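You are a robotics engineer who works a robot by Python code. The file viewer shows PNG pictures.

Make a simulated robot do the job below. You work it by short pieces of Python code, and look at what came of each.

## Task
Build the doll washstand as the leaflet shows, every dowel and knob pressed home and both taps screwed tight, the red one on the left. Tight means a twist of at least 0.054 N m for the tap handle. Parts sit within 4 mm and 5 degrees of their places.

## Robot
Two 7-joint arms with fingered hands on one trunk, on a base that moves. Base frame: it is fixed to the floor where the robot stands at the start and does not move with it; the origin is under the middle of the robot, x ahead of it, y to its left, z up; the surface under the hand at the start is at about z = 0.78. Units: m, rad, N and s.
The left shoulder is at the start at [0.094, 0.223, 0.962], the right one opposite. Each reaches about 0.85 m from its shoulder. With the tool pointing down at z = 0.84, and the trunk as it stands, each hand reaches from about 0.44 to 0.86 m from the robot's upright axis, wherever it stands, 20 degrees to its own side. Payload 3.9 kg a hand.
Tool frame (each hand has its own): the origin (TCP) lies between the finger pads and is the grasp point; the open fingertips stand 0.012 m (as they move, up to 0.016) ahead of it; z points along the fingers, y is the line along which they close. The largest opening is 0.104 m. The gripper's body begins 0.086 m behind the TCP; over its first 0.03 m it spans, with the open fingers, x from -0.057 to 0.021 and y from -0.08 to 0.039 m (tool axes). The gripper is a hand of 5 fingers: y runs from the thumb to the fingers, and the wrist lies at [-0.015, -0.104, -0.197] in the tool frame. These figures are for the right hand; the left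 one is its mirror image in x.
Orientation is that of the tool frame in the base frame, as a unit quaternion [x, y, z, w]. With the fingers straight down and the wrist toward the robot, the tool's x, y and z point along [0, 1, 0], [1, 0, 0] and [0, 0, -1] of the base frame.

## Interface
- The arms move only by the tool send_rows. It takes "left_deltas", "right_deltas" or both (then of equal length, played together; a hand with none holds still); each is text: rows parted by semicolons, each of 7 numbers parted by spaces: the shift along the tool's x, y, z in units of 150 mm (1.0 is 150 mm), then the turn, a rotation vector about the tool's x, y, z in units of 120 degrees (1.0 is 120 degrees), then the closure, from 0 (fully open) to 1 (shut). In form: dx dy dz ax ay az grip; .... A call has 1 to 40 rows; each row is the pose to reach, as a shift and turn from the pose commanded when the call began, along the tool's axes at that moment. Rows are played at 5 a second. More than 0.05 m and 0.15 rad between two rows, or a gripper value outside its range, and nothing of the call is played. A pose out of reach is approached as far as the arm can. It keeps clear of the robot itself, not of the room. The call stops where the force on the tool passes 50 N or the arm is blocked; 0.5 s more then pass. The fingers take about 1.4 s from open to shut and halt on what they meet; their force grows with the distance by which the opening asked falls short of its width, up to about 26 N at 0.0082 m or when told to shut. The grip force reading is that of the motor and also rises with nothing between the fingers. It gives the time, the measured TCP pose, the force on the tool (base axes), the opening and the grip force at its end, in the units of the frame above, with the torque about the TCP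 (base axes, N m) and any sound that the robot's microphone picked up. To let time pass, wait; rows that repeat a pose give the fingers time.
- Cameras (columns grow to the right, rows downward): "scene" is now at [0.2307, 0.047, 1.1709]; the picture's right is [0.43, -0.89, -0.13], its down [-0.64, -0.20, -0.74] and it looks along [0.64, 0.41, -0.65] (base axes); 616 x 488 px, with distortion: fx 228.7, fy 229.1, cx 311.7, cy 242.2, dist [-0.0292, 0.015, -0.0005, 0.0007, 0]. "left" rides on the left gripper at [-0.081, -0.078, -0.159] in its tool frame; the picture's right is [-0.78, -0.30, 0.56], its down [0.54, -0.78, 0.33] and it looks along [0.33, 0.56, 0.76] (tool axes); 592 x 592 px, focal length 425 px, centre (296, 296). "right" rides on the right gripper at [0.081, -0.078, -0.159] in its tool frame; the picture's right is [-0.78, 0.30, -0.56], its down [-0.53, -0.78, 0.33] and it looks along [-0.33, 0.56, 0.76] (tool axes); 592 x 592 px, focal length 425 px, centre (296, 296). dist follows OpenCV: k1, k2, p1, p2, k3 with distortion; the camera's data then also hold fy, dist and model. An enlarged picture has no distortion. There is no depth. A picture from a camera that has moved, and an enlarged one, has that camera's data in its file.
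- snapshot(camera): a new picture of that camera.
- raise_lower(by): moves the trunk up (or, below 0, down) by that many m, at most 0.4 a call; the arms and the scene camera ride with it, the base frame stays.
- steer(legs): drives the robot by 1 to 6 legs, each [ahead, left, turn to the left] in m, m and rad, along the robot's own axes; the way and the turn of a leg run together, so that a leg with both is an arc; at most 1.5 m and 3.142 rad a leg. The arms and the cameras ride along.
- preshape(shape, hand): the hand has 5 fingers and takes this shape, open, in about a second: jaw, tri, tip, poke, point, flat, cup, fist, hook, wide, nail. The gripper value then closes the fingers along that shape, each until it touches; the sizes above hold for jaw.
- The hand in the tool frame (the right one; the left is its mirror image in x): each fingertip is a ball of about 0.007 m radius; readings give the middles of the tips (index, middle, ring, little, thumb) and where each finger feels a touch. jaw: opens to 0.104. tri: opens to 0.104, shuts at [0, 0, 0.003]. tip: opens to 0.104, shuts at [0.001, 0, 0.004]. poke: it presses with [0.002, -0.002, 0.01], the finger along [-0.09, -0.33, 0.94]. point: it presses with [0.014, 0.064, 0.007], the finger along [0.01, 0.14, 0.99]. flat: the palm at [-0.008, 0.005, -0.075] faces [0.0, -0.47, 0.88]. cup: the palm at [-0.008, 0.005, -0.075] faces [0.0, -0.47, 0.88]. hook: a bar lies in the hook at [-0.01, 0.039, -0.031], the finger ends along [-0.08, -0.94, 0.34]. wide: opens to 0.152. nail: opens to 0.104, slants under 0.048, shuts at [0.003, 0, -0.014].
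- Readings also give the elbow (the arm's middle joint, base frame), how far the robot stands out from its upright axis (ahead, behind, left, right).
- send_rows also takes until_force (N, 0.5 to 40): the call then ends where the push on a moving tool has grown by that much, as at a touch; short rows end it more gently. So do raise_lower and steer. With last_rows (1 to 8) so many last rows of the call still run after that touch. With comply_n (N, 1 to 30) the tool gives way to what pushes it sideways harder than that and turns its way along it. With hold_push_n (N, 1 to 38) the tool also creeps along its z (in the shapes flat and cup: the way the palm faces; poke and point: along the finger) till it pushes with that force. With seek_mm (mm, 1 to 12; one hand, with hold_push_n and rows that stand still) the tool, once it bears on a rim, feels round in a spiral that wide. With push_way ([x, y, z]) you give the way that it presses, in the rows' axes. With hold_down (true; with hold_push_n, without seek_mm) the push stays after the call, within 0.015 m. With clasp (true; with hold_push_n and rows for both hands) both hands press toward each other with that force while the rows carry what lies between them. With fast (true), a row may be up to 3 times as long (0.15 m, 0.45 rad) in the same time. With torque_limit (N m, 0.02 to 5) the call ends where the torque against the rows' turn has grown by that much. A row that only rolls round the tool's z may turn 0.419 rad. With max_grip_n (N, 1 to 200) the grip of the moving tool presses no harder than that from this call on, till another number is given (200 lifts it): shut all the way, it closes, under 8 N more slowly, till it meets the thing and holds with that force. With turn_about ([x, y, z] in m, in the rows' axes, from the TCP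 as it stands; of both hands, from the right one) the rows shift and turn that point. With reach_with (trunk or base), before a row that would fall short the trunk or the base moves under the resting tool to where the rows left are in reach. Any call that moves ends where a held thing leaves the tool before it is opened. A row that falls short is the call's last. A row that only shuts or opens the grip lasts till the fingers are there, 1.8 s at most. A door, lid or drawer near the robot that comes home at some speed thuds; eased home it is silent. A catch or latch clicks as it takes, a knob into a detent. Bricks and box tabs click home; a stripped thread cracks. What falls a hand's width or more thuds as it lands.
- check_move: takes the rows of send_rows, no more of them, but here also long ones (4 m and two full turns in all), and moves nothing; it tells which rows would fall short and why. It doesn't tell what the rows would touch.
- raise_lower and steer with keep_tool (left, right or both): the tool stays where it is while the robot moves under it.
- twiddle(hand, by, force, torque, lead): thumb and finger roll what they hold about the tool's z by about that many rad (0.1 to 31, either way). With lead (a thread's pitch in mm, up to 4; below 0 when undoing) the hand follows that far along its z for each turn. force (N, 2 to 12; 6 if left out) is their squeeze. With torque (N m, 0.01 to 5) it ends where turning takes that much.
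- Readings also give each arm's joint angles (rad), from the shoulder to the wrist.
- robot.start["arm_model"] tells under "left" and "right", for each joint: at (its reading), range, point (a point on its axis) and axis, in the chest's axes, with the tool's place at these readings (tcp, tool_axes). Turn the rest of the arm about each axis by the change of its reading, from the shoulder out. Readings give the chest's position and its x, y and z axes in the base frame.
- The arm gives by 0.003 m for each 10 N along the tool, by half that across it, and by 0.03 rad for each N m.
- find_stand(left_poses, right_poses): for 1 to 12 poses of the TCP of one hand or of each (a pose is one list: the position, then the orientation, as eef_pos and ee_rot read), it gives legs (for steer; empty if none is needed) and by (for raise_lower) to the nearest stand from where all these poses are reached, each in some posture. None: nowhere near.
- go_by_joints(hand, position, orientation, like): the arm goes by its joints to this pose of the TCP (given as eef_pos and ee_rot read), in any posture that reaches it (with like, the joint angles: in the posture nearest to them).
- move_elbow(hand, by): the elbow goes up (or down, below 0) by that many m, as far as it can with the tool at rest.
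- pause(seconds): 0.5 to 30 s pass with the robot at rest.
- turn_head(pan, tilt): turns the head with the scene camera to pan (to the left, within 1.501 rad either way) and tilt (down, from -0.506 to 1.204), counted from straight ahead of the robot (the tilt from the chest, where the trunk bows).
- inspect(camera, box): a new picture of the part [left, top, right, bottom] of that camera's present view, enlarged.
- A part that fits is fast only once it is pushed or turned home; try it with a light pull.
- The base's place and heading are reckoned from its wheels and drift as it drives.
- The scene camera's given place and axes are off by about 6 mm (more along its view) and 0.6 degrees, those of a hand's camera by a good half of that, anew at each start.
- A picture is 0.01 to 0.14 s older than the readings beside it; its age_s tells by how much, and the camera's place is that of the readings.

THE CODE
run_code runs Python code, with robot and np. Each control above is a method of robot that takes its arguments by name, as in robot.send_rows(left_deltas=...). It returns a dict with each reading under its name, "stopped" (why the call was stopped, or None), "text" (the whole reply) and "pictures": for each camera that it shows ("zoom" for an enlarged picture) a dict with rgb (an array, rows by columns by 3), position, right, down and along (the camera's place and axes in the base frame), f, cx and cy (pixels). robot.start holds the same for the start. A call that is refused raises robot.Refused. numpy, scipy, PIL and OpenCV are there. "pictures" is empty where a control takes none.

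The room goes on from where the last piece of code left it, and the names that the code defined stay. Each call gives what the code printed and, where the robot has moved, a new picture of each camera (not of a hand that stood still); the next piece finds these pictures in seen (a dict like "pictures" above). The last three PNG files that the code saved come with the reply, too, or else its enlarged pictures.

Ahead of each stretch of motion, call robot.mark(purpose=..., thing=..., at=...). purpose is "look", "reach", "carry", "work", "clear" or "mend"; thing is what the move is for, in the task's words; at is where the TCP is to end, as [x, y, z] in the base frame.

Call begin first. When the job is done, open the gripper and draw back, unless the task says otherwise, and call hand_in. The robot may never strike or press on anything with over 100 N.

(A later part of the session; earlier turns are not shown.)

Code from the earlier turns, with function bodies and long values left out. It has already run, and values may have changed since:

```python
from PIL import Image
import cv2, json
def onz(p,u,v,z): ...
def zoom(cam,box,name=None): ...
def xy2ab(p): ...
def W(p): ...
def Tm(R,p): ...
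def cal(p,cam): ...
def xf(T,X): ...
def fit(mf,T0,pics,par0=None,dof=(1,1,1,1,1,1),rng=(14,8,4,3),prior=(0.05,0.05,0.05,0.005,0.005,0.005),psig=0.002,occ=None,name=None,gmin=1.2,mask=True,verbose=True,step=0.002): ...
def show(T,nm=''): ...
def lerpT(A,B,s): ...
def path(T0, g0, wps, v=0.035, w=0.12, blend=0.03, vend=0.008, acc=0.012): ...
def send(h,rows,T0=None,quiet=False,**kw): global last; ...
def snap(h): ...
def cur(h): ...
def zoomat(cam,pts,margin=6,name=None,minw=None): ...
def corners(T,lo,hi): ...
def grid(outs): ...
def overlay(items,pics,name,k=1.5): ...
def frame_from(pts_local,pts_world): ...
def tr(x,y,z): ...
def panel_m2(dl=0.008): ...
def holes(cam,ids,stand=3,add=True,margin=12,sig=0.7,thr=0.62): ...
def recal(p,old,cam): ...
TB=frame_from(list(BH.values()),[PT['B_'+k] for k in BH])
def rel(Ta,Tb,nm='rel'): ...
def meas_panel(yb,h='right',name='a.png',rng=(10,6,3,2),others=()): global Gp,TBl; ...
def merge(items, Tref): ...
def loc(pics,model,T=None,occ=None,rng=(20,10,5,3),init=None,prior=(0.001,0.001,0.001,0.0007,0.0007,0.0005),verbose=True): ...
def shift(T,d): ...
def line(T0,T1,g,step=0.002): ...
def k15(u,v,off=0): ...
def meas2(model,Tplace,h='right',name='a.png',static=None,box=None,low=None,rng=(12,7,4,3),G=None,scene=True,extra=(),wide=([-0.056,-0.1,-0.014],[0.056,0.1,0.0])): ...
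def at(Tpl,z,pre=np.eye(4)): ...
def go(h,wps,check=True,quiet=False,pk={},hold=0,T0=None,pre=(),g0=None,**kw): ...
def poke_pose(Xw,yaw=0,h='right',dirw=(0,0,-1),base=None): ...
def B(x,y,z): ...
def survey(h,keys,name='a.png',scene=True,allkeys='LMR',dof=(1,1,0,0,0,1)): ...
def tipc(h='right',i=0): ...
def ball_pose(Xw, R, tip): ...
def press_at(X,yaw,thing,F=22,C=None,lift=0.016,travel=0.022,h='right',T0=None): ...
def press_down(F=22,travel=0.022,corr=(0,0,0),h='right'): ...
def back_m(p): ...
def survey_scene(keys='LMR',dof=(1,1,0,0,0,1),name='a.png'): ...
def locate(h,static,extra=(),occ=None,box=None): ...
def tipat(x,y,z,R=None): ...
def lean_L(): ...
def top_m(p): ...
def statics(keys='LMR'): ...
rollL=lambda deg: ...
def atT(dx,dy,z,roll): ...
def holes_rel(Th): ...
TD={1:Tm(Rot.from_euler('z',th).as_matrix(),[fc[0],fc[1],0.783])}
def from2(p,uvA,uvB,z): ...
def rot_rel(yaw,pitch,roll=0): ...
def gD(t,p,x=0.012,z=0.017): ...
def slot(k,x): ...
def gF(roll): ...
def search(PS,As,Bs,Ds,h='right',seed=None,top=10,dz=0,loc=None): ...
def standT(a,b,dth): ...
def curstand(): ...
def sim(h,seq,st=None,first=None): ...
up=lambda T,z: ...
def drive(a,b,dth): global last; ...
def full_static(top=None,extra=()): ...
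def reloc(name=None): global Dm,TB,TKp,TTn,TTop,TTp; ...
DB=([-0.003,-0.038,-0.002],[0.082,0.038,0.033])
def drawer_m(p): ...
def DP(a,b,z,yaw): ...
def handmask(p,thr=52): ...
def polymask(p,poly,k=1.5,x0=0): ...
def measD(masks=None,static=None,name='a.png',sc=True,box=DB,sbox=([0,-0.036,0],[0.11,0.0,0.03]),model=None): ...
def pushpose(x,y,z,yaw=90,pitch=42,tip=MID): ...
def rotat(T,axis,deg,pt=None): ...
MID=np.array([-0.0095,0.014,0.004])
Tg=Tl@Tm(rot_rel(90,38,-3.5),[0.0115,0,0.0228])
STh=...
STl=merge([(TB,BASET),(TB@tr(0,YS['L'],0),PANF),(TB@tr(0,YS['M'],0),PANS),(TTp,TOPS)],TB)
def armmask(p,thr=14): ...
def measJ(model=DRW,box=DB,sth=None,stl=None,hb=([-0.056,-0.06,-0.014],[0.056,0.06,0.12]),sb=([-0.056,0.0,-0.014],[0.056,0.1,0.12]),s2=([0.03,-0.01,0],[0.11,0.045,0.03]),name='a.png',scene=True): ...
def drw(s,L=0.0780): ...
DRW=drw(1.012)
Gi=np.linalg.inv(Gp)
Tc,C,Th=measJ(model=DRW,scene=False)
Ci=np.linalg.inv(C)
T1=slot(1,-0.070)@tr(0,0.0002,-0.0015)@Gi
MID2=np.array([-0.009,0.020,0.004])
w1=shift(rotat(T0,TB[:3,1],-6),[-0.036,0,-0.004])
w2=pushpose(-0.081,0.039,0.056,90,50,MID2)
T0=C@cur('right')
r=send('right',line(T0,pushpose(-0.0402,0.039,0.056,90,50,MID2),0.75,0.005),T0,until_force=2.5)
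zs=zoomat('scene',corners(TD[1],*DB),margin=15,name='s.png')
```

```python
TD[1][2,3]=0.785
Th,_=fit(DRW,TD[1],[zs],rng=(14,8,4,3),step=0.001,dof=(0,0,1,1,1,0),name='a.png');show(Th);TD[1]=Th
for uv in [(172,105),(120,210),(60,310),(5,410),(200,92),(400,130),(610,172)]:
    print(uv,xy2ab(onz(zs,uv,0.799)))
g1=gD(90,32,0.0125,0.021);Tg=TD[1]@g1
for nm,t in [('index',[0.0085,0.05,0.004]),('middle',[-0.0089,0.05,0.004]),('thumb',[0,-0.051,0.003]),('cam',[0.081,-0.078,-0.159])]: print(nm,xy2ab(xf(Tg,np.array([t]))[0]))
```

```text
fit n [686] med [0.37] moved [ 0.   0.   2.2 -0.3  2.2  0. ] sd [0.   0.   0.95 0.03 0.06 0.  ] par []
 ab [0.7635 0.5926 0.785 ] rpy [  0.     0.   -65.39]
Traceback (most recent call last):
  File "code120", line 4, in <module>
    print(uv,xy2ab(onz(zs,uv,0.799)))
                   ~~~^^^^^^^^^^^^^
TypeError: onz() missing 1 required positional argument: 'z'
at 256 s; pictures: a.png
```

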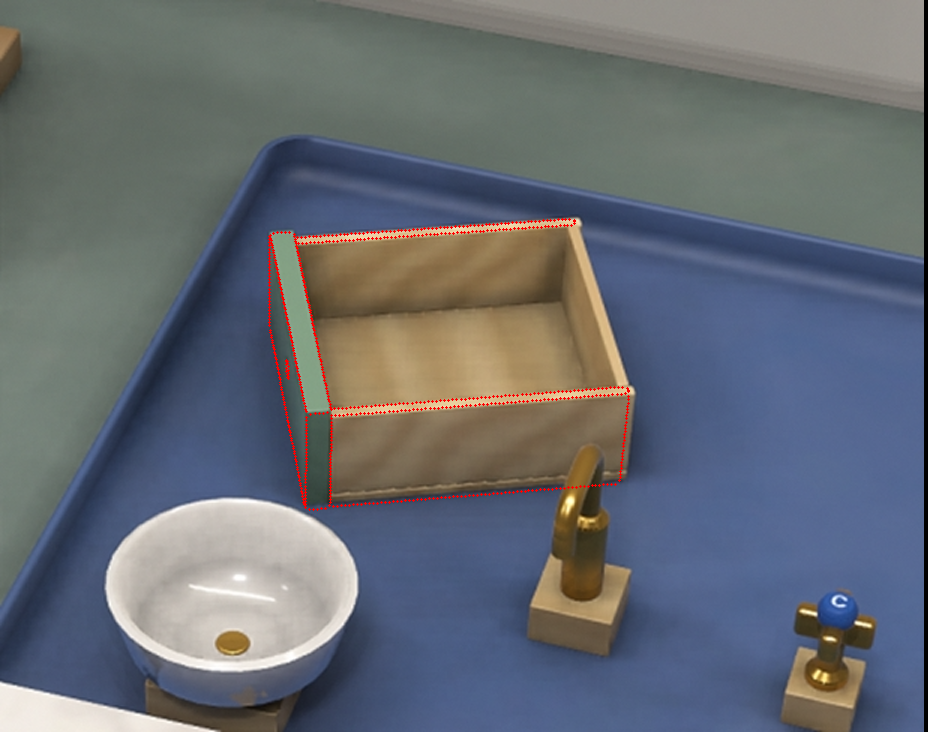

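```python
for uv in [(172,105),(120,210),(60,310),(5,410),(200,92),(400,130),(610,172)]:
    print(uv,xy2ab(onz(zs,*uv,0.799)))
g1=gD(90,32,0.0125,0.021);Tg=TD[1]@g1
for nm,t in [('index',[0.0085,0.05,0.004]),('middle',[-0.0089,0.05,0.004]),('thumb',[0,-0.051,0.003]),('cam',[0.081,-0.078,-0.159])]: print(nm,xy2ab(xf(Tg,np.array([t]))[0]))
```

```text
(172, 105) [0.8471 0.6268 0.799 ]
(120, 210) [0.7767 0.6249 0.799 ]
(60, 310) [0.7158 0.6268 0.799 ]
(5, 410) [0.6616 0.627  0.799 ]
(200, 92) [0.8592 0.6187 0.799 ]
(400, 130) [0.8596 0.5354 0.799 ]
(610, 172) [0.8586 0.4506 0.799 ]
index [0.812  0.6066 0.7981]
middle [0.8181 0.5932 0.8073]
thumb [0.723  0.5585 0.8035]
cam [0.6341 0.6878 0.8979]
at 256 s; pictures: none, as the robot has not moved
```

```python
robot.mark(purpose='reach',thing='third drawer',at=list(map(float,Tg[:3,3])))
T0=cur('right')
w1=shift(T0,[-0.026,0,0.008]);w2=shift(T0,[-0.026,0,0.115]);w4=shift(Tg,[0,0,0.04])
w3=Tm(lerpT(T0,Tg,0.7)[:3,:3],W([0.66,0.565,0.96]))
wps=[(w1,0.75,0.02),(w2,0.6),(w3,0.25),(w4,0.15)]
rows=path(T0,0.75,wps,blend=0.025,acc=0.01)
for T,g in rows: print(xy2ab(T[:3,3]).round(3),xy2ab(xf(T,np.array([[0.081,-0.078,-0.159]]))[0]).round(3),end=' | ')
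r=go('right',wps,pk=dict(blend=0.025,acc=0.01))
z1=zoomat('right',corners(TD[1],*DB))
Th,_=fit(DRW,TD[1],[z1],rng=(25,14,8,4,3),step=0.001,dof=(0,0,1,1,1,1),name='a.png');show(Th)
```

```text
[0.415 0.552 0.851] [0.241 0.474 0.89 ] | [0.403 0.552 0.86 ] [0.229 0.474 0.9  ] | [0.401 0.552 0.885] [0.227 0.474 0.924] | [0.401 0.552 0.917] [0.227 0.474 0.957] | [0.403 0.553 0.949] [0.228 0.475 0.988] | [0.423 0.554 0.962] [0.245 0.487 1.003] | [0.456 0.555 0.962] [0.273 0.506 1.007] | [0.489 0.557 0.961] [0.303 0.526 1.011] | [0.522 0.558 0.961] [0.336 0.545 1.015] | [0.556 0.56  0.961] [0.37  0.565 1.019] | [0.589 0.562 0.961] [0.406 0.584 1.024] | [0.622 0.563 0.96 ] [0.444 0.603 1.029] | [0.654 0.565 0.957] [0.482 0.621 1.03 ] | [0.68  0.568 0.939] [0.515 0.636 1.017] | [0.702 0.571 0.916] [0.544 0.65  0.997] | [0.725 0.575 0.892] [0.574 0.664 0.977] | [0.746 0.578 0.87 ] [0.602 0.675 0.958] | [0.76  0.58  0.855] [0.622 0.683 0.945] | [0.769 0.581 0.846] [0.634 0.688 0.938] | t 261.0 stopped: None base [-0.0352, 0.3633, 0.78]
right pos [0.6005, 0.7537, 0.8444] ab [0.7683 0.5817 0.8444] q [0.414, 0.867, -0.119, 0.25] F [-0.4, 0.1, 0.3] M [0.01, -0.01, 0.0] open 0.0907 gf 0.0 j [1.669, 0.07, -1.773, 0.7, 0.869, -1.297, 0.723]
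  > right joints allow a turn about the tool's z of: [0.524, -0.873]
   rows 19 err mm [-0.5 -0.1 -1.7] mrad [ 2. -4.  1.]
fit n [629] med [0.49] moved [ 0.   0.  -5.7  0.2  0.7 -1.7] sd [0.   0.   0.73 0.09 0.04 0.08] par []
 ab [0.7642 0.5927 0.7833] rpy [  0.     0.   -65.72]
at 261 s; pictures: scene, right, a.png
```

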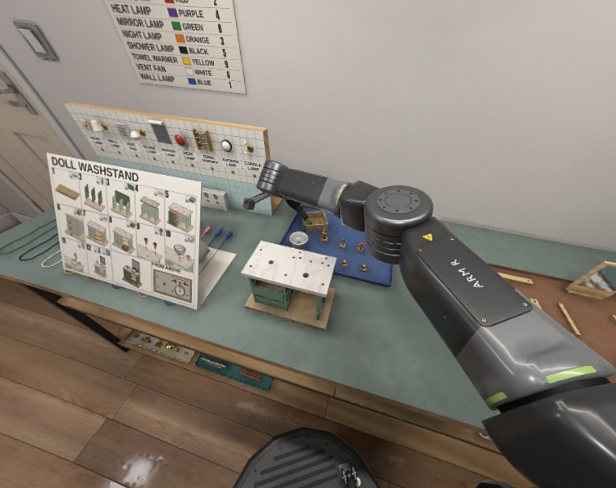

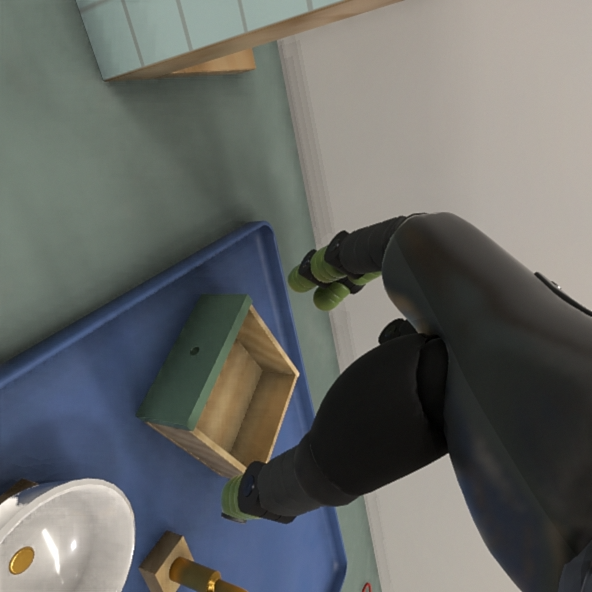

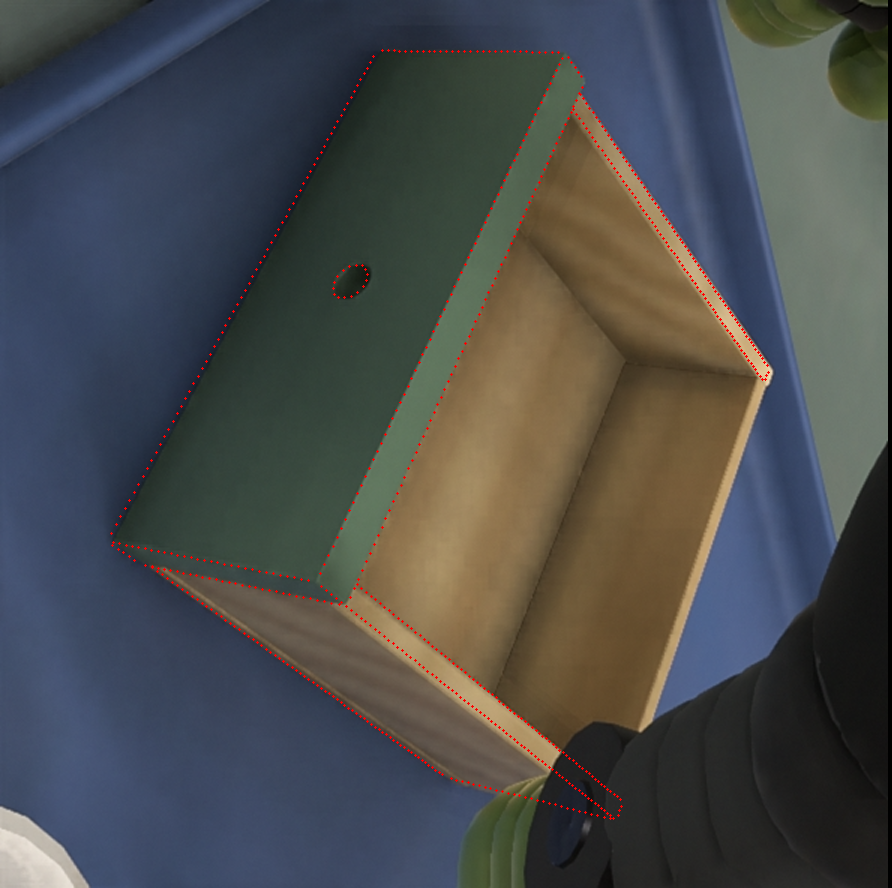

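```python
V7={'basin':cal(zoom('right',[0,460,150,592]),'right')}
Tl=Th.copy();Tl[2,3]=0.784
Tg=Tl@g1
r=go('right',[(Tg,0.2,0.006)],until_force=4,pk=dict(vend=0.005))
Tc=cur('right');rel(Tl,Tc)
if not r['stopped'] and not r.get('right_touch'):
    r=send('right',[(Tc,0.3),(Tc,1.0)],Tc,max_grip_n=12);print(r['right_fingertips'])
Tc=cur('right');z1=zoomat('right',corners(Tl,*DB))
Th,_=fit(DRW,Tl,[z1],rng=(14,8,4,3),step=0.001,name='a.png');show(Th);Gp=np.linalg.inv(Tc)@Th;rel(Th,Tc)
```

```text
t 263.0 stopped: None base [-0.0352, 0.3633, 0.78]
right pos [0.5999, 0.7531, 0.8058] ab [0.7676 0.5813 0.8058] q [0.414, 0.867, -0.12, 0.249] F [0.1, -0.8, -0.3] M [-0.05, 0.0, 0.0] open 0.0836 gf 0.0 j [1.599, 0.044, -1.778, 0.639, 0.831, -1.241, 0.745]
  > right joints allow a turn about the tool's z of: [0.349, -0.698]
   rows 7 err mm [-0.4  0.1  1.7] mrad [ 0. -3. -6.]
rel mm [12.23 -0.36 22.71] deg [-179.78   32.19 -179.62]
t 264.3 stopped: None base [-0.0352, 0.3633, 0.78]
right pos [0.5998, 0.7531, 0.806] ab [0.7675 0.5813 0.806 ] q [0.414, 0.867, -0.12, 0.249] F [-0.6, 0.7, -0.1] M [-0.01, 0.0, 0.01] open 0.0712 gf 2.3 j [1.599, 0.044, -1.778, 0.641, 0.831, -1.241, 0.745]
  > left_mean force: [0.33, 0.23, -0.14]
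  > right_mean force: [0.02, -0.22, 0.14]
  > right_touch: [[0.0084, 0.0348, 0.0039], -, -, -, [-0.0002, -0.036, 0.0026]]
  > right joints allow a turn about the tool's z of: [0.349, -0.698]
[[0.009, 0.0407, 0.0044], [-0.009, 0.041, 0.0038], [-0.0257, -0.0066, -0.0551], [-0.0361, -0.0079, -0.0619], [0.0, -0.0424, 0.0033]]
fit n [440] med [0.36] moved [ -5.4 -19.5  -9.8   1.9   0.1   0.1] sd [1.39 1.71 1.83 0.14 0.07 0.1 ] par []
 ab [0.7651 0.591  0.7841] rpy [ -0.31  -1.12 -66.28]
rel mm [10.68 -0.54 22.48] deg [ 179.82   31.07 -179.25]
at 264 s; pictures: scene, right, a.png
```

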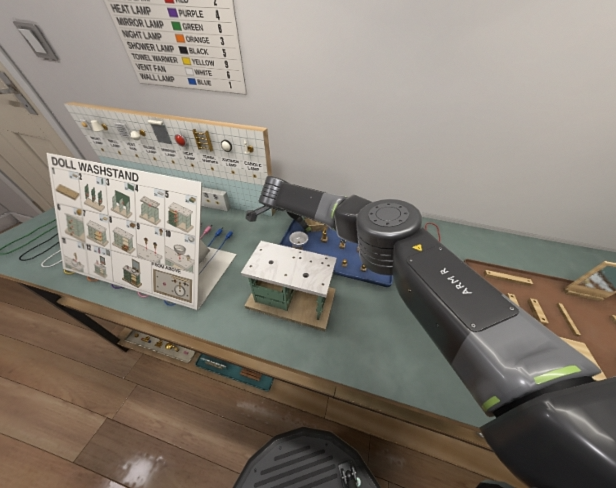

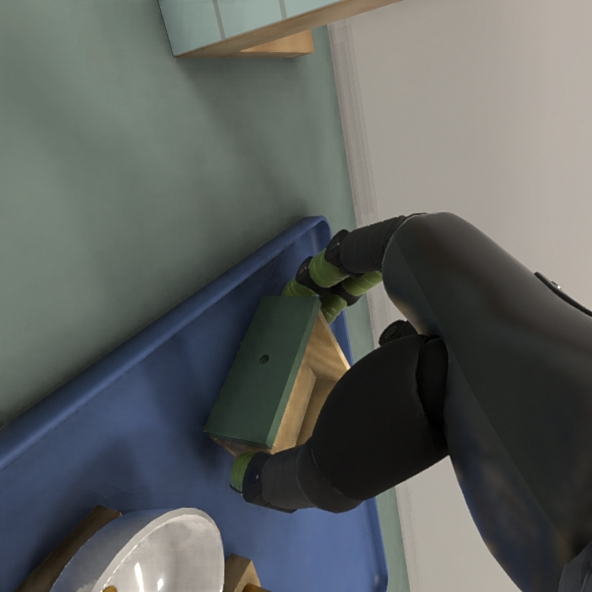

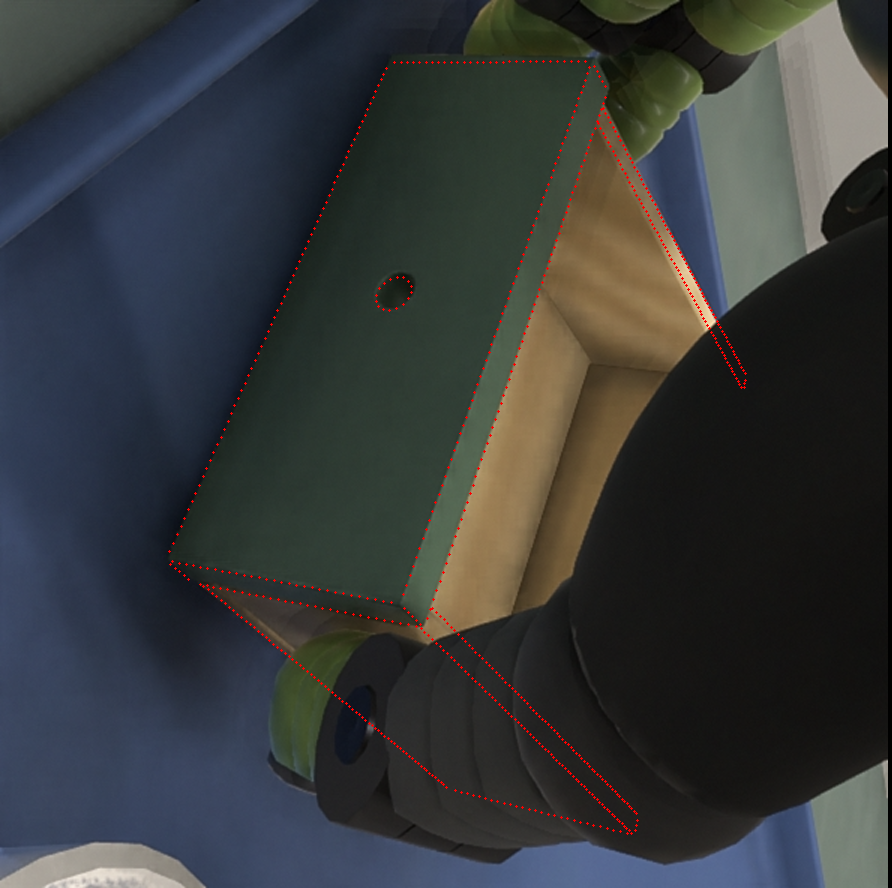

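```python
Tc=cur('right')
r=send('right',[(Tc,1.0),(Tc,1.0)],Tc,max_grip_n=12);print(r['right_fingertips'])
Tc=cur('right');z1=zoomat('right',corners(Tl,*DB))
Th,_=fit(DRW,Tl,[z1],rng=(14,8,4,3),step=0.001,name='a.png');show(Th);Gp=np.linalg.inv(Tc)@Th;rel(Th,Tc)
```

```text
t 265.3 stopped: None base [-0.0352, 0.3633, 0.78]
right pos [0.5998, 0.7531, 0.8059] ab [0.7675 0.5813 0.8059] q [0.414, 0.867, -0.12, 0.249] F [0.3, -0.7, 0.7] M [0.0, 0.02, 0.0] open 0.0672 gf 12.3 j [1.599, 0.044, -1.778, 0.641, 0.831, -1.241, 0.745]
  > left_mean force: [0.07, 0.23, -0.02]
  > right_mean force: [0.41, 0.04, 0.22]
  > right_touch: [[0.0085, 0.0355, 0.0046], [-0.0091, 0.0357, 0.0043], -, -, [0.0002, -0.0358, 0.0031]]
  > right joints allow a turn about the tool's z of: [0.349, -0.698]
[[0.0085, 0.0413, 0.0037], [-0.0093, 0.0411, 0.0045], [-0.0238, -0.0068, -0.0621], [-0.0355, -0.0081, -0.0668], [-0.0006, -0.0399, 0.0031]]
fit n [415] med [0.32] moved [ -3.2 -16.4  -6.5   1.6   0.8   0.3] sd [1.48 1.81 1.99 0.15 0.08 0.1 ] par []
 ab [0.7656 0.5915 0.7843] rpy [ -0.18  -0.94 -66.09]
rel mm [10.89 -1.23 22.25] deg [ 179.98   31.25 -179.36]
at 265 s; pictures: scene, right, a.png
```

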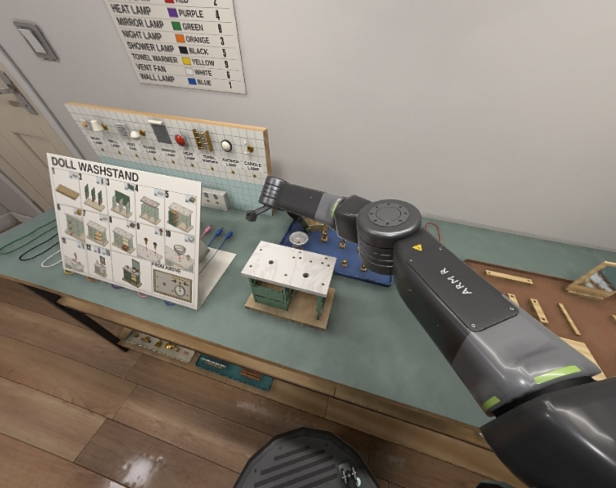

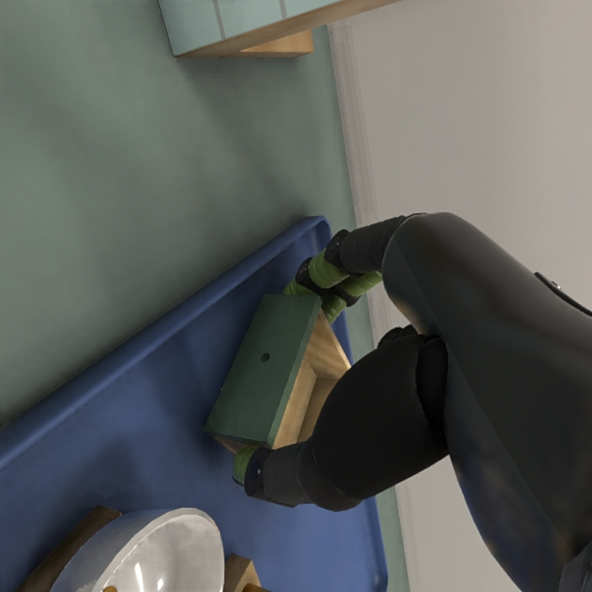

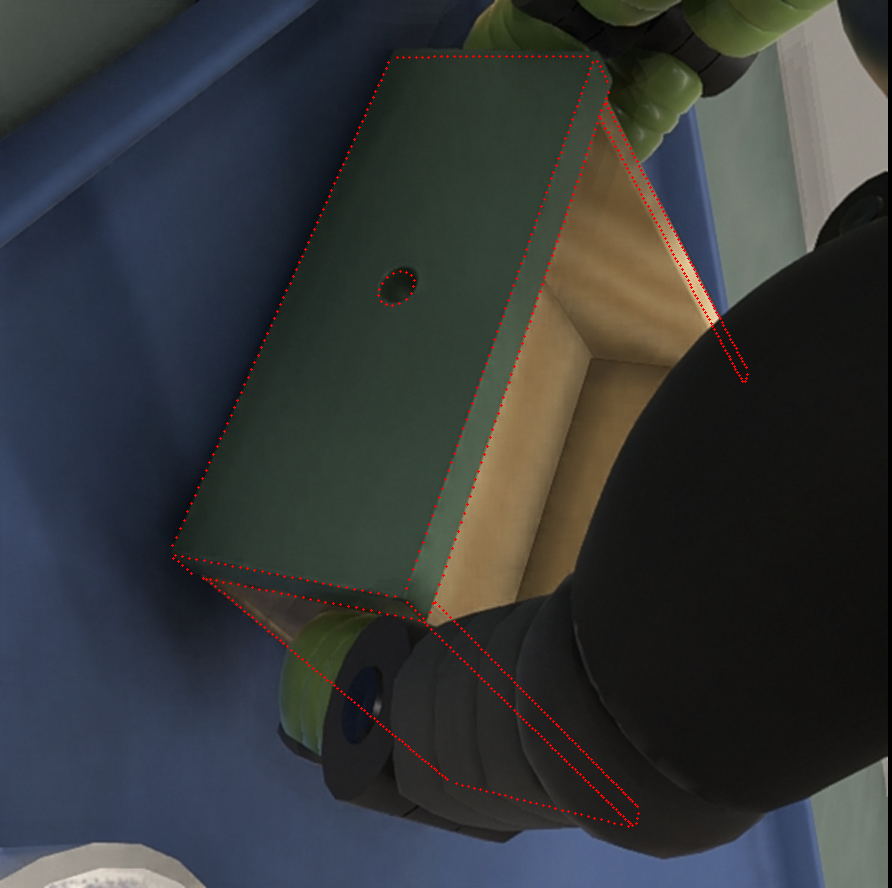

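```python
Gi=np.linalg.inv(Gp)
robot.mark(purpose='carry',thing='third drawer',at=list(map(float,(slot(2,-0.073)@Gi)[:3,3])))
T0=cur('right')
w0=shift(T0,[0,0,0.075])
w1=DP(0.67,0.575,0.95,-48)@Gi
w2=shift(slot(0,-0.143),[0,0,0.152])@Gi
w3=slot(2,-0.133)@tr(0,0,0.001)@Gi
wps=[(w0,1.0,0.025),(w1,1.0),(w2,1.0),(w3,1.0,0.02)]
pk=dict(v=0.032,w=0.11,blend=0.02,acc=0.008)
rows=path(T0,1.0,wps,**pk)
for T,g in rows:
    D=np.linalg.inv(TB)@T@Gp;c=corners(D,*DB);print((D[:3,3]*1000).round(0),(c[:,0].min()*1000).round(0),(c[:,0].max()*1000).round(0),xy2ab(xf(T,np.array([[0.081,-0.078,-0.159]]))[0]).round(2),end=' | ')
r=go('right',wps,pk=pk)
print(r['right_fingertips'])
Tc,C,Th=measJ(model=DRW)
```

```text
[283.  59.  -0.] 247.0 351.0 [0.63 0.69 0.91] | [283.  59.  19.] 247.0 351.0 [0.63 0.69 0.93] | [283.  59.  44.] 247.0 351.0 [0.63 0.69 0.95] | [277.  58.  66.] 241.0 346.0 [0.63 0.68 0.98] | [257.  54.  87.] 223.0 330.0 [0.6  0.67 1.  ] | [234.  50. 109.] 201.0 311.0 [0.57 0.66 1.02] | [211.  46. 131.] 179.0 292.0 [0.54 0.64 1.04] | [187.  43. 150.] 157.0 270.0 [0.52 0.63 1.06] | [157.  42. 154.] 128.0 242.0 [0.48 0.61 1.07] | [125.  42. 154.] 99.0 212.0 [0.45 0.6  1.07] | [ 93.  41. 154.] 69.0 182.0 [0.41 0.59 1.07] | [ 61.  41. 154.] 40.0 151.0 [0.38 0.57 1.07] | [ 29.  41. 154.] 10.0 119.0 [0.35 0.56 1.07] | [ -3.  41. 154.] -19.0 87.0 [0.32 0.55 1.07] | [-34.  40. 154.] -48.0 55.0 [0.29 0.53 1.07] | [-66.  40. 154.] -76.0 22.0 [0.26 0.52 1.07] | [-98.  40. 154.] -105.0 -12.0 [0.24 0.51 1.07] | [-126.   39.  154.] -131.0 -43.0 [0.21 0.5  1.07] | [-139.   39.  146.] -142.0 -57.0 [0.2  0.49 1.06] | [-140.   39.  129.] -143.0 -58.0 [0.2  0.49 1.04] | [-137.   39.  110.] -140.0 -55.0 [0.21 0.49 1.02] | [-135.   39.   92.] -138.0 -53.0 [0.21 0.49 1.  ] | [-133.   39.   80.] -136.0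 -51.0 [0.21 0.49 0.99] | t 271.1 stopped: None base [-0.0352, 0.3633, 0.78]
right pos [0.2092, 0.6442, 0.8961] ab [0.3621 0.5724 0.8961] q [-0.122, 0.955, 0.035, 0.268] F [0.5, 0.8, 0.4] M [0.02, 0.03, 0.01] open 0.0669 gf 11.2 j [1.885, 0.253, -1.73, 2.349, 0.794, -1.478, 0.976]
  > right_touch: [[0.0088, 0.0362, 0.0034], [-0.0091, 0.0361, 0.003], -, -, [0.0, -0.0355, 0.0031]]
  > right joints allow a turn about the tool's z of: [1.396, -3.316]
   rows 23 err mm [ 0.9  1.5 -0.4] mrad [ 1. -3.  3.]
[[0.0083, 0.04, 0.0041], [-0.0091, 0.04, 0.004], [-0.025, -0.004, -0.066], [-0.0365, -0.0058, -0.0702], [-0.0006, -0.0399, 0.0031]]
fit n [461, 236] med [0.18, 0.22] moved [ 2.6 -0.8  2.  -0.2  0.   0.9] sd [0.37 0.58 0.55 0.08 0.03 0.05] par []
fit n [441] med [0.32] moved [ 9.  33.2  1.9 -2.2 -0.4  1.2] sd [1.33 1.84 1.8  0.12 0.05 0.08] par []
pred mm [-131.69   40.96   78.71] deg [-0.08 -0.14 -0.29]
hand mm [-133.88   40.6    79.86] deg [ 0.43  1.77 -0.18]
fit n [274, 94] med [0.04, 0.06] moved [ 0.1 -2.6  5.6  0.5 -0.1  0.4] sd [0.9  1.58 0.95 0.44 0.21 0.37] par []
fit n [441, 0] med [0.31, None] moved [-0.   0.1  0.1 -0.  -0.   0. ] sd [1.3  1.82 1.79 0.12 0.05 0.07] par []
both mm [-133.9    40.59   79.87] deg [ 0.43  1.77 -0.17]
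rear [-54.44  40.35  77.41]
at 271 s; pictures: scene, right, a.png
```

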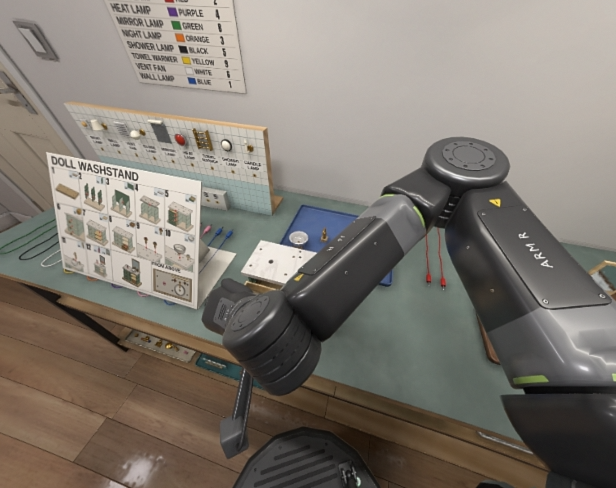

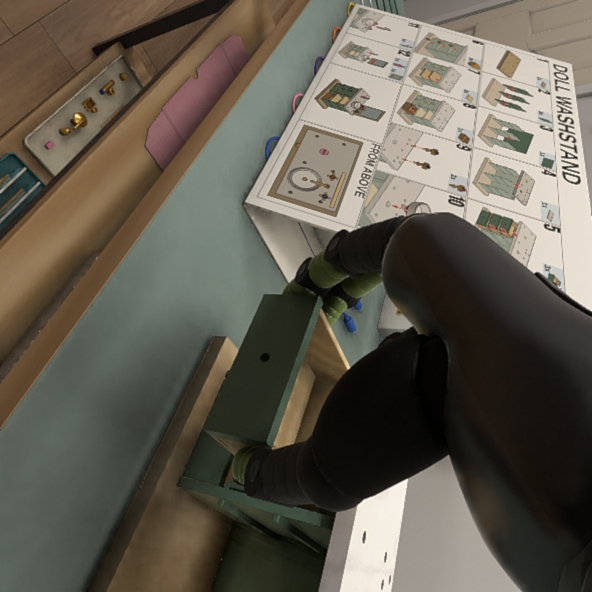

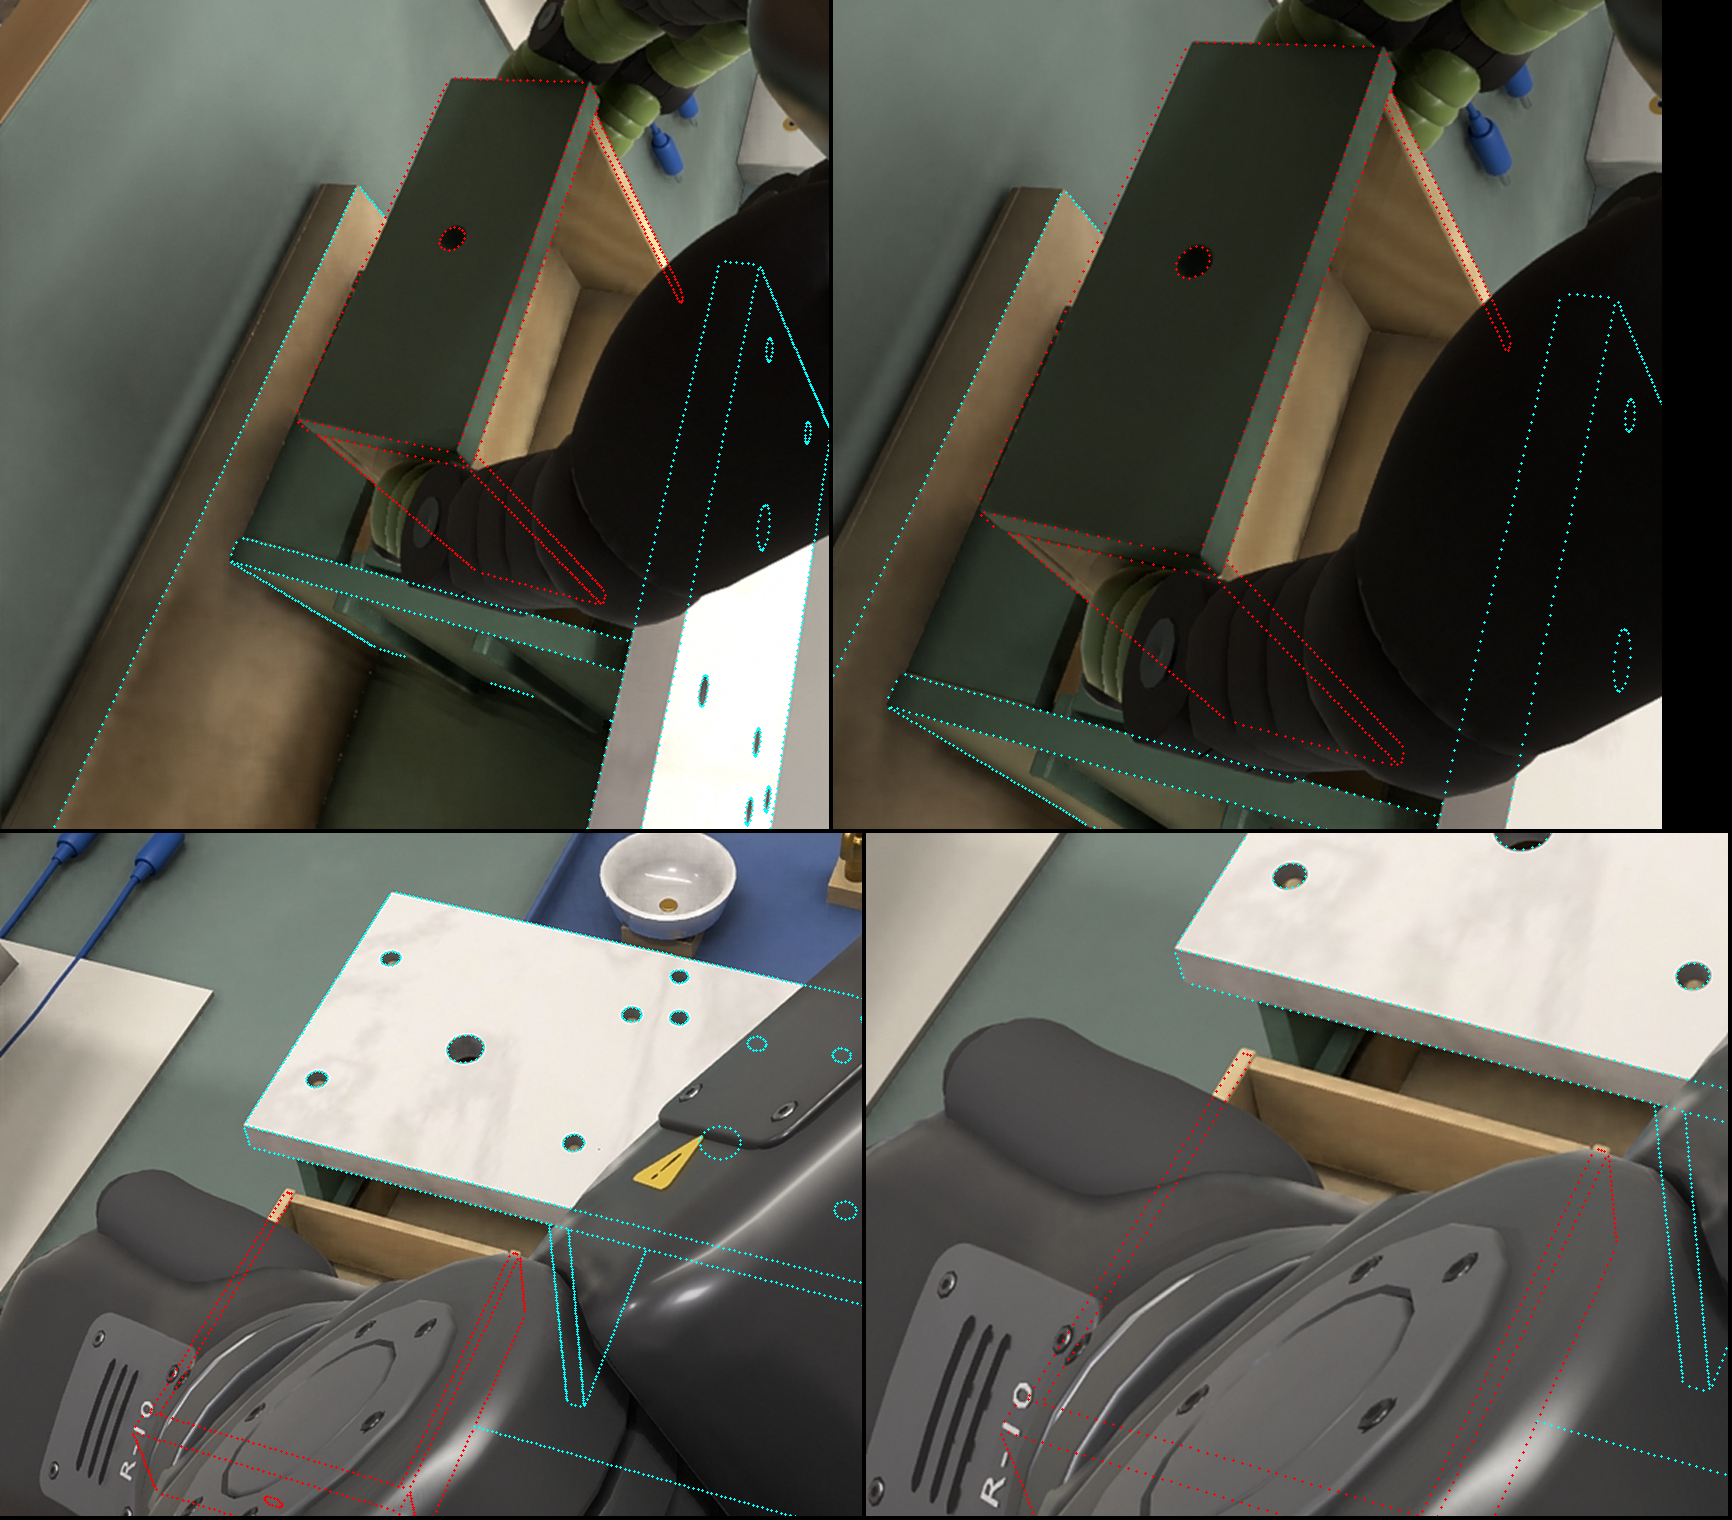

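```python
def drwp(p):
    fw,fh,ft,bh,wt,hz,L=p;bw=0.035
    ln=[]
    for s in(-1,1):
        ln+=[((ft,s*bw,bh),(L,s*bw,bh)),((ft,s*(bw-wt),bh),(L,s*(bw-wt),bh)),((ft,s*bw,0),(L,s*bw,0)),((L,s*bw,0),(L,s*bw,bh)),((L,s*bw,bh),(L,s*(bw-wt),bh))]
    e=1e-4
    return dict(boxes=[([0,-fw,0],[ft,fw,fh])],lines=ln,occ=[([ft,-bw+e,e],[L-e,-bw+wt-e,bh-e]),([ft,bw-wt+e,e],[L-e,bw-e,bh-e]),([L-0.003,-bw+e,e],[L-0.0005,bw-e,bh-0.001]),([ft,-bw+e,e],[L-e,bw-e,0.0025])],circles=[((0,0,hz),(1,0,0),0.0023)])
Tg=Th
zw=zoomat('right',corners(TB,[-0.056,-0.06,-0.014],[0.056,0.06,0.12]));z1=zoomat('right',corners(Tc@Gp,*DB))
(zw,z1),C=loc([zw,z1],STh,occ=[(Tc@Gp,DRW)],rng=(14,8,4,3))
z1['nohm']=False
zs=armmask(zoomat('scene',corners(TB,[-0.056,0.0,-0.014],[0.056,0.1,0.12])));zs2=zoomat('scene',corners(Th,[0.06,-0.04,0.02],[0.09,0.04,0.03]))
(zs,zs2),Cs=loc([zs,zs2],STl,occ=[(Th,DRW)],rng=(8,5,3))
Image.fromarray(cv2.resize(zs2['rgb'],None,fx=1.5,fy=1.5,interpolation=cv2.INTER_CUBIC)).save('s.png')
p0=[0.0354,0.030,0.006,0.0285,0.0025,0.015,0.078]
T2,p2=fit(drwp,Th,[z1],par0=p0,rng=(8,5,3,2),step=0.001,psig=0.0005,prior=(0.05,0.05,0.05,0.001,0.001,0.001),name='a.png');rel(TB,T2)
overlay([(T2,drwp(p2))],[zs2],'b.png')
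```

```text
fit n [446, 233] med [0.17, 0.24] moved [ 2.6 -0.5  2.2 -0.2  0.   0.8] sd [0.38 0.57 0.57 0.08 0.03 0.04] par []
fit n [278, 120] med [0.07, 0.05] moved [ 0.1 -5.1  5.5  1.2  0.1 -0.2] sd [0.87 1.1  0.82 0.29 0.18 0.26] par []
fit n [417] med [0.16] moved [ 3.6  1.2  5.5 -1.1 -0.5  1.4] sd [2.36 3.28 3.62 0.24 0.11 0.2 ] par [35.11 29.48  6.   27.6   3.11 15.   78.  ]
rel mm [-134.94   40.05   81.34] deg [0.65 1.84 0.14]
at 271 s; pictures: s.png, a.png, b.png
```

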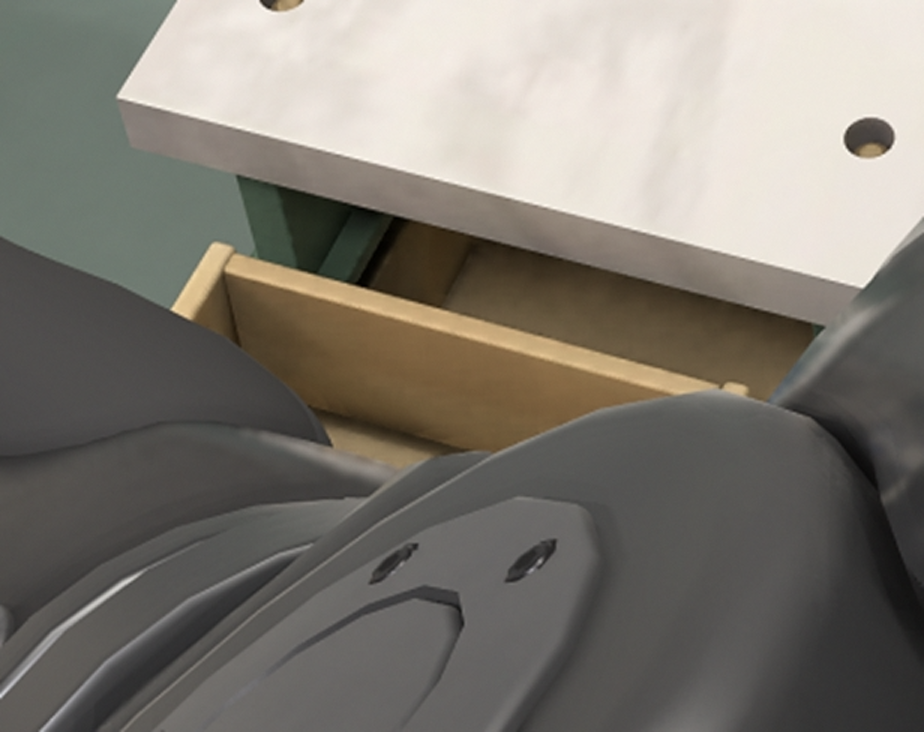

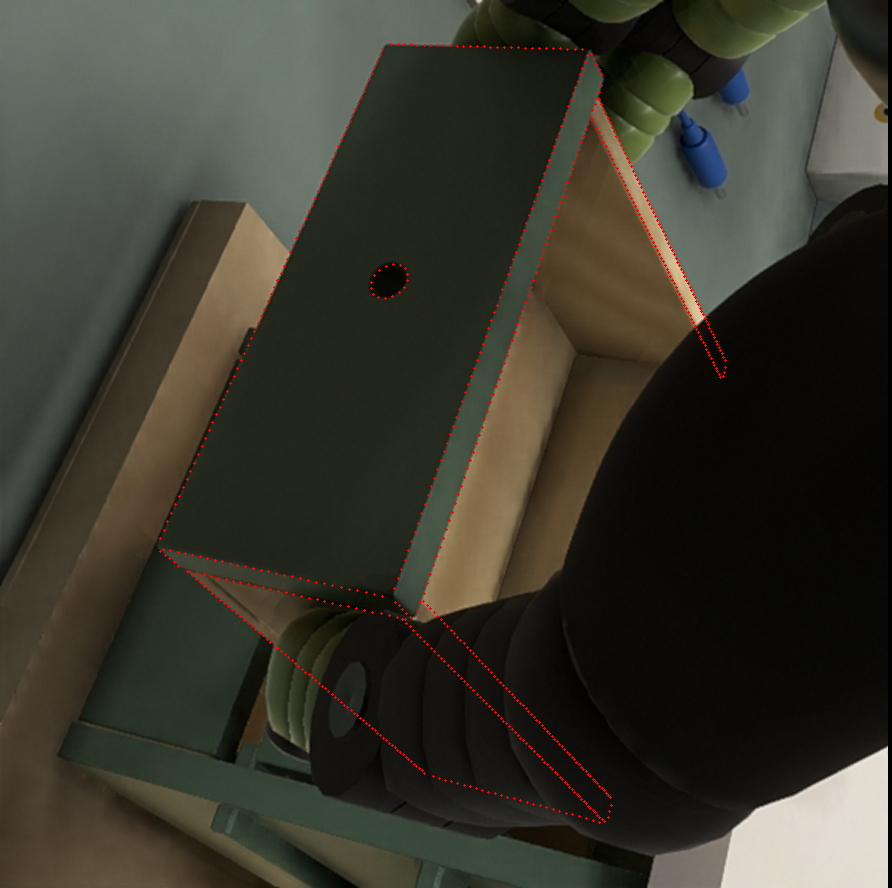

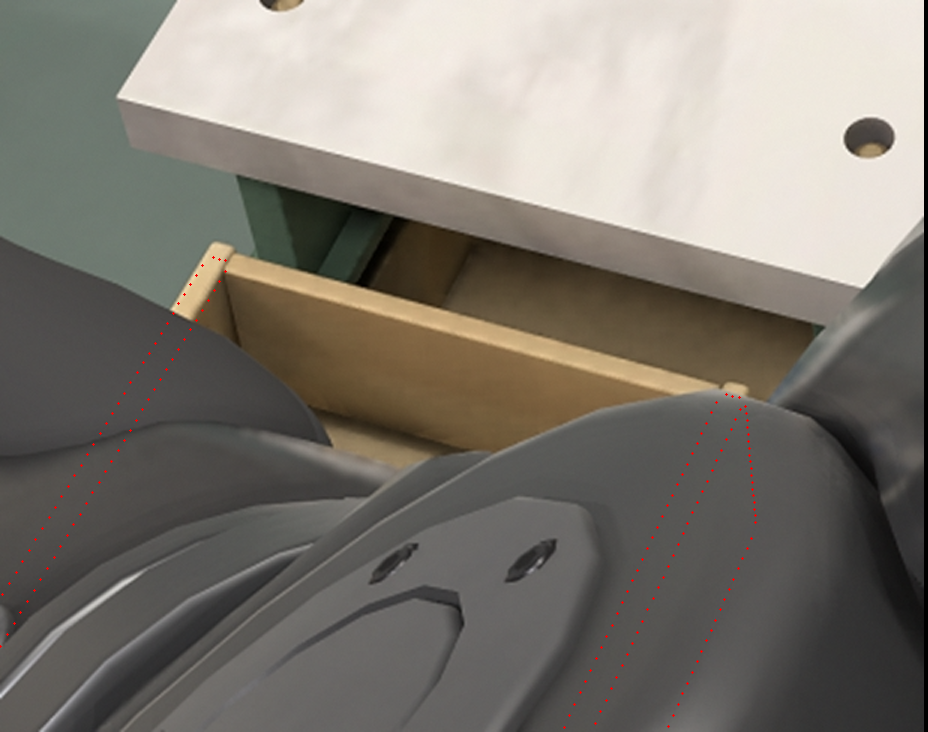

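```python
p2[6]=0.080;DRW=drwp([0.0352,0.0297,0.006,0.0279,0.003,0.015,0.0798])
Th3,_=fit(DRW,T2,[z1],rng=(5,3,2),step=0.001,prior=(0.05,0.05,0.05,0.001,0.001,0.001));rel(TB,Th3)
Gp=np.linalg.inv(C@Tc)@Th3;Gi=np.linalg.inv(Gp)
T0=C@cur('right')
r=go('right',[(slot(2,-0.1235)@tr(0,0,0.0004)@Gi,1.0,0.004)],T0=T0,until_force=3,pk=dict(vend=0.004))
Tc,C,Th=measJ(model=DRW)
```

```text
fit n [419] med [0.23] moved [-0.8 -1.9 -1.5  0.6  0.2 -0.5] sd [1.42 1.6  1.85 0.11 0.05 0.07] par []
rel mm [-134.37   40.28   80.81] deg [0.6  1.73 0.05]
t 272.1 stopped: None base [-0.0352, 0.3633, 0.78]
right pos [0.2192, 0.6456, 0.8968] ab [0.3721 0.5713 0.8968] q [-0.123, 0.951, 0.035, 0.283] F [-0.4, -0.4, -0.9] M [0.01, 0.03, 0.03] open 0.0669 gf 11.8 j [1.89, 0.267, -1.749, 2.344, 0.777, -1.477, 0.949]
  > right_touch: [[0.0088, 0.0362, 0.0041], [-0.0089, 0.0362, 0.0042], -, -, [0.0002, -0.035, 0.0033]]
  > right joints allow a turn about the tool's z of: [1.396, -3.316]
   rows 3 err mm [-0.9 -2.1 -0.3] mrad [-6.  0.  1.]
fit n [421, 258] med [0.16, 0.23] moved [ 2.3 -3.4  0.4 -0.9 -2.  -0. ] sd [0.39 0.59 0.52 0.08 0.03 0.04] par []
fit n [434] med [0.24] moved [-0.1 -0.4  1.2  0.1  0.  -0.1] sd [1.39 1.64 1.89 0.11 0.05 0.07] par []
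pred mm [-123.24   39.22   79.42] deg [0.2  0.23 0.09]
hand mm [-123.13   39.23   79.33] deg [0.19 0.21 0.16]
fit n [276, 99] med [0.07, 0.09] moved [ 0.2 -2.   6.1  0.5  0.1  0.3] sd [0.96 1.47 0.96 0.41 0.21 0.35] par []
fit n [432, 15] med [0.25, 0.86] moved [ 0.4  0.4  0.8  0.   0.  -0. ] sd [1.32 1.58 1.65 0.11 0.05 0.07] par []
both mm [-123.09   39.25   79.31] deg [0.21 0.23 0.2 ]
rear [-43.6   39.53  78.99]
at 272 s; pictures: scene, right, a.png
```

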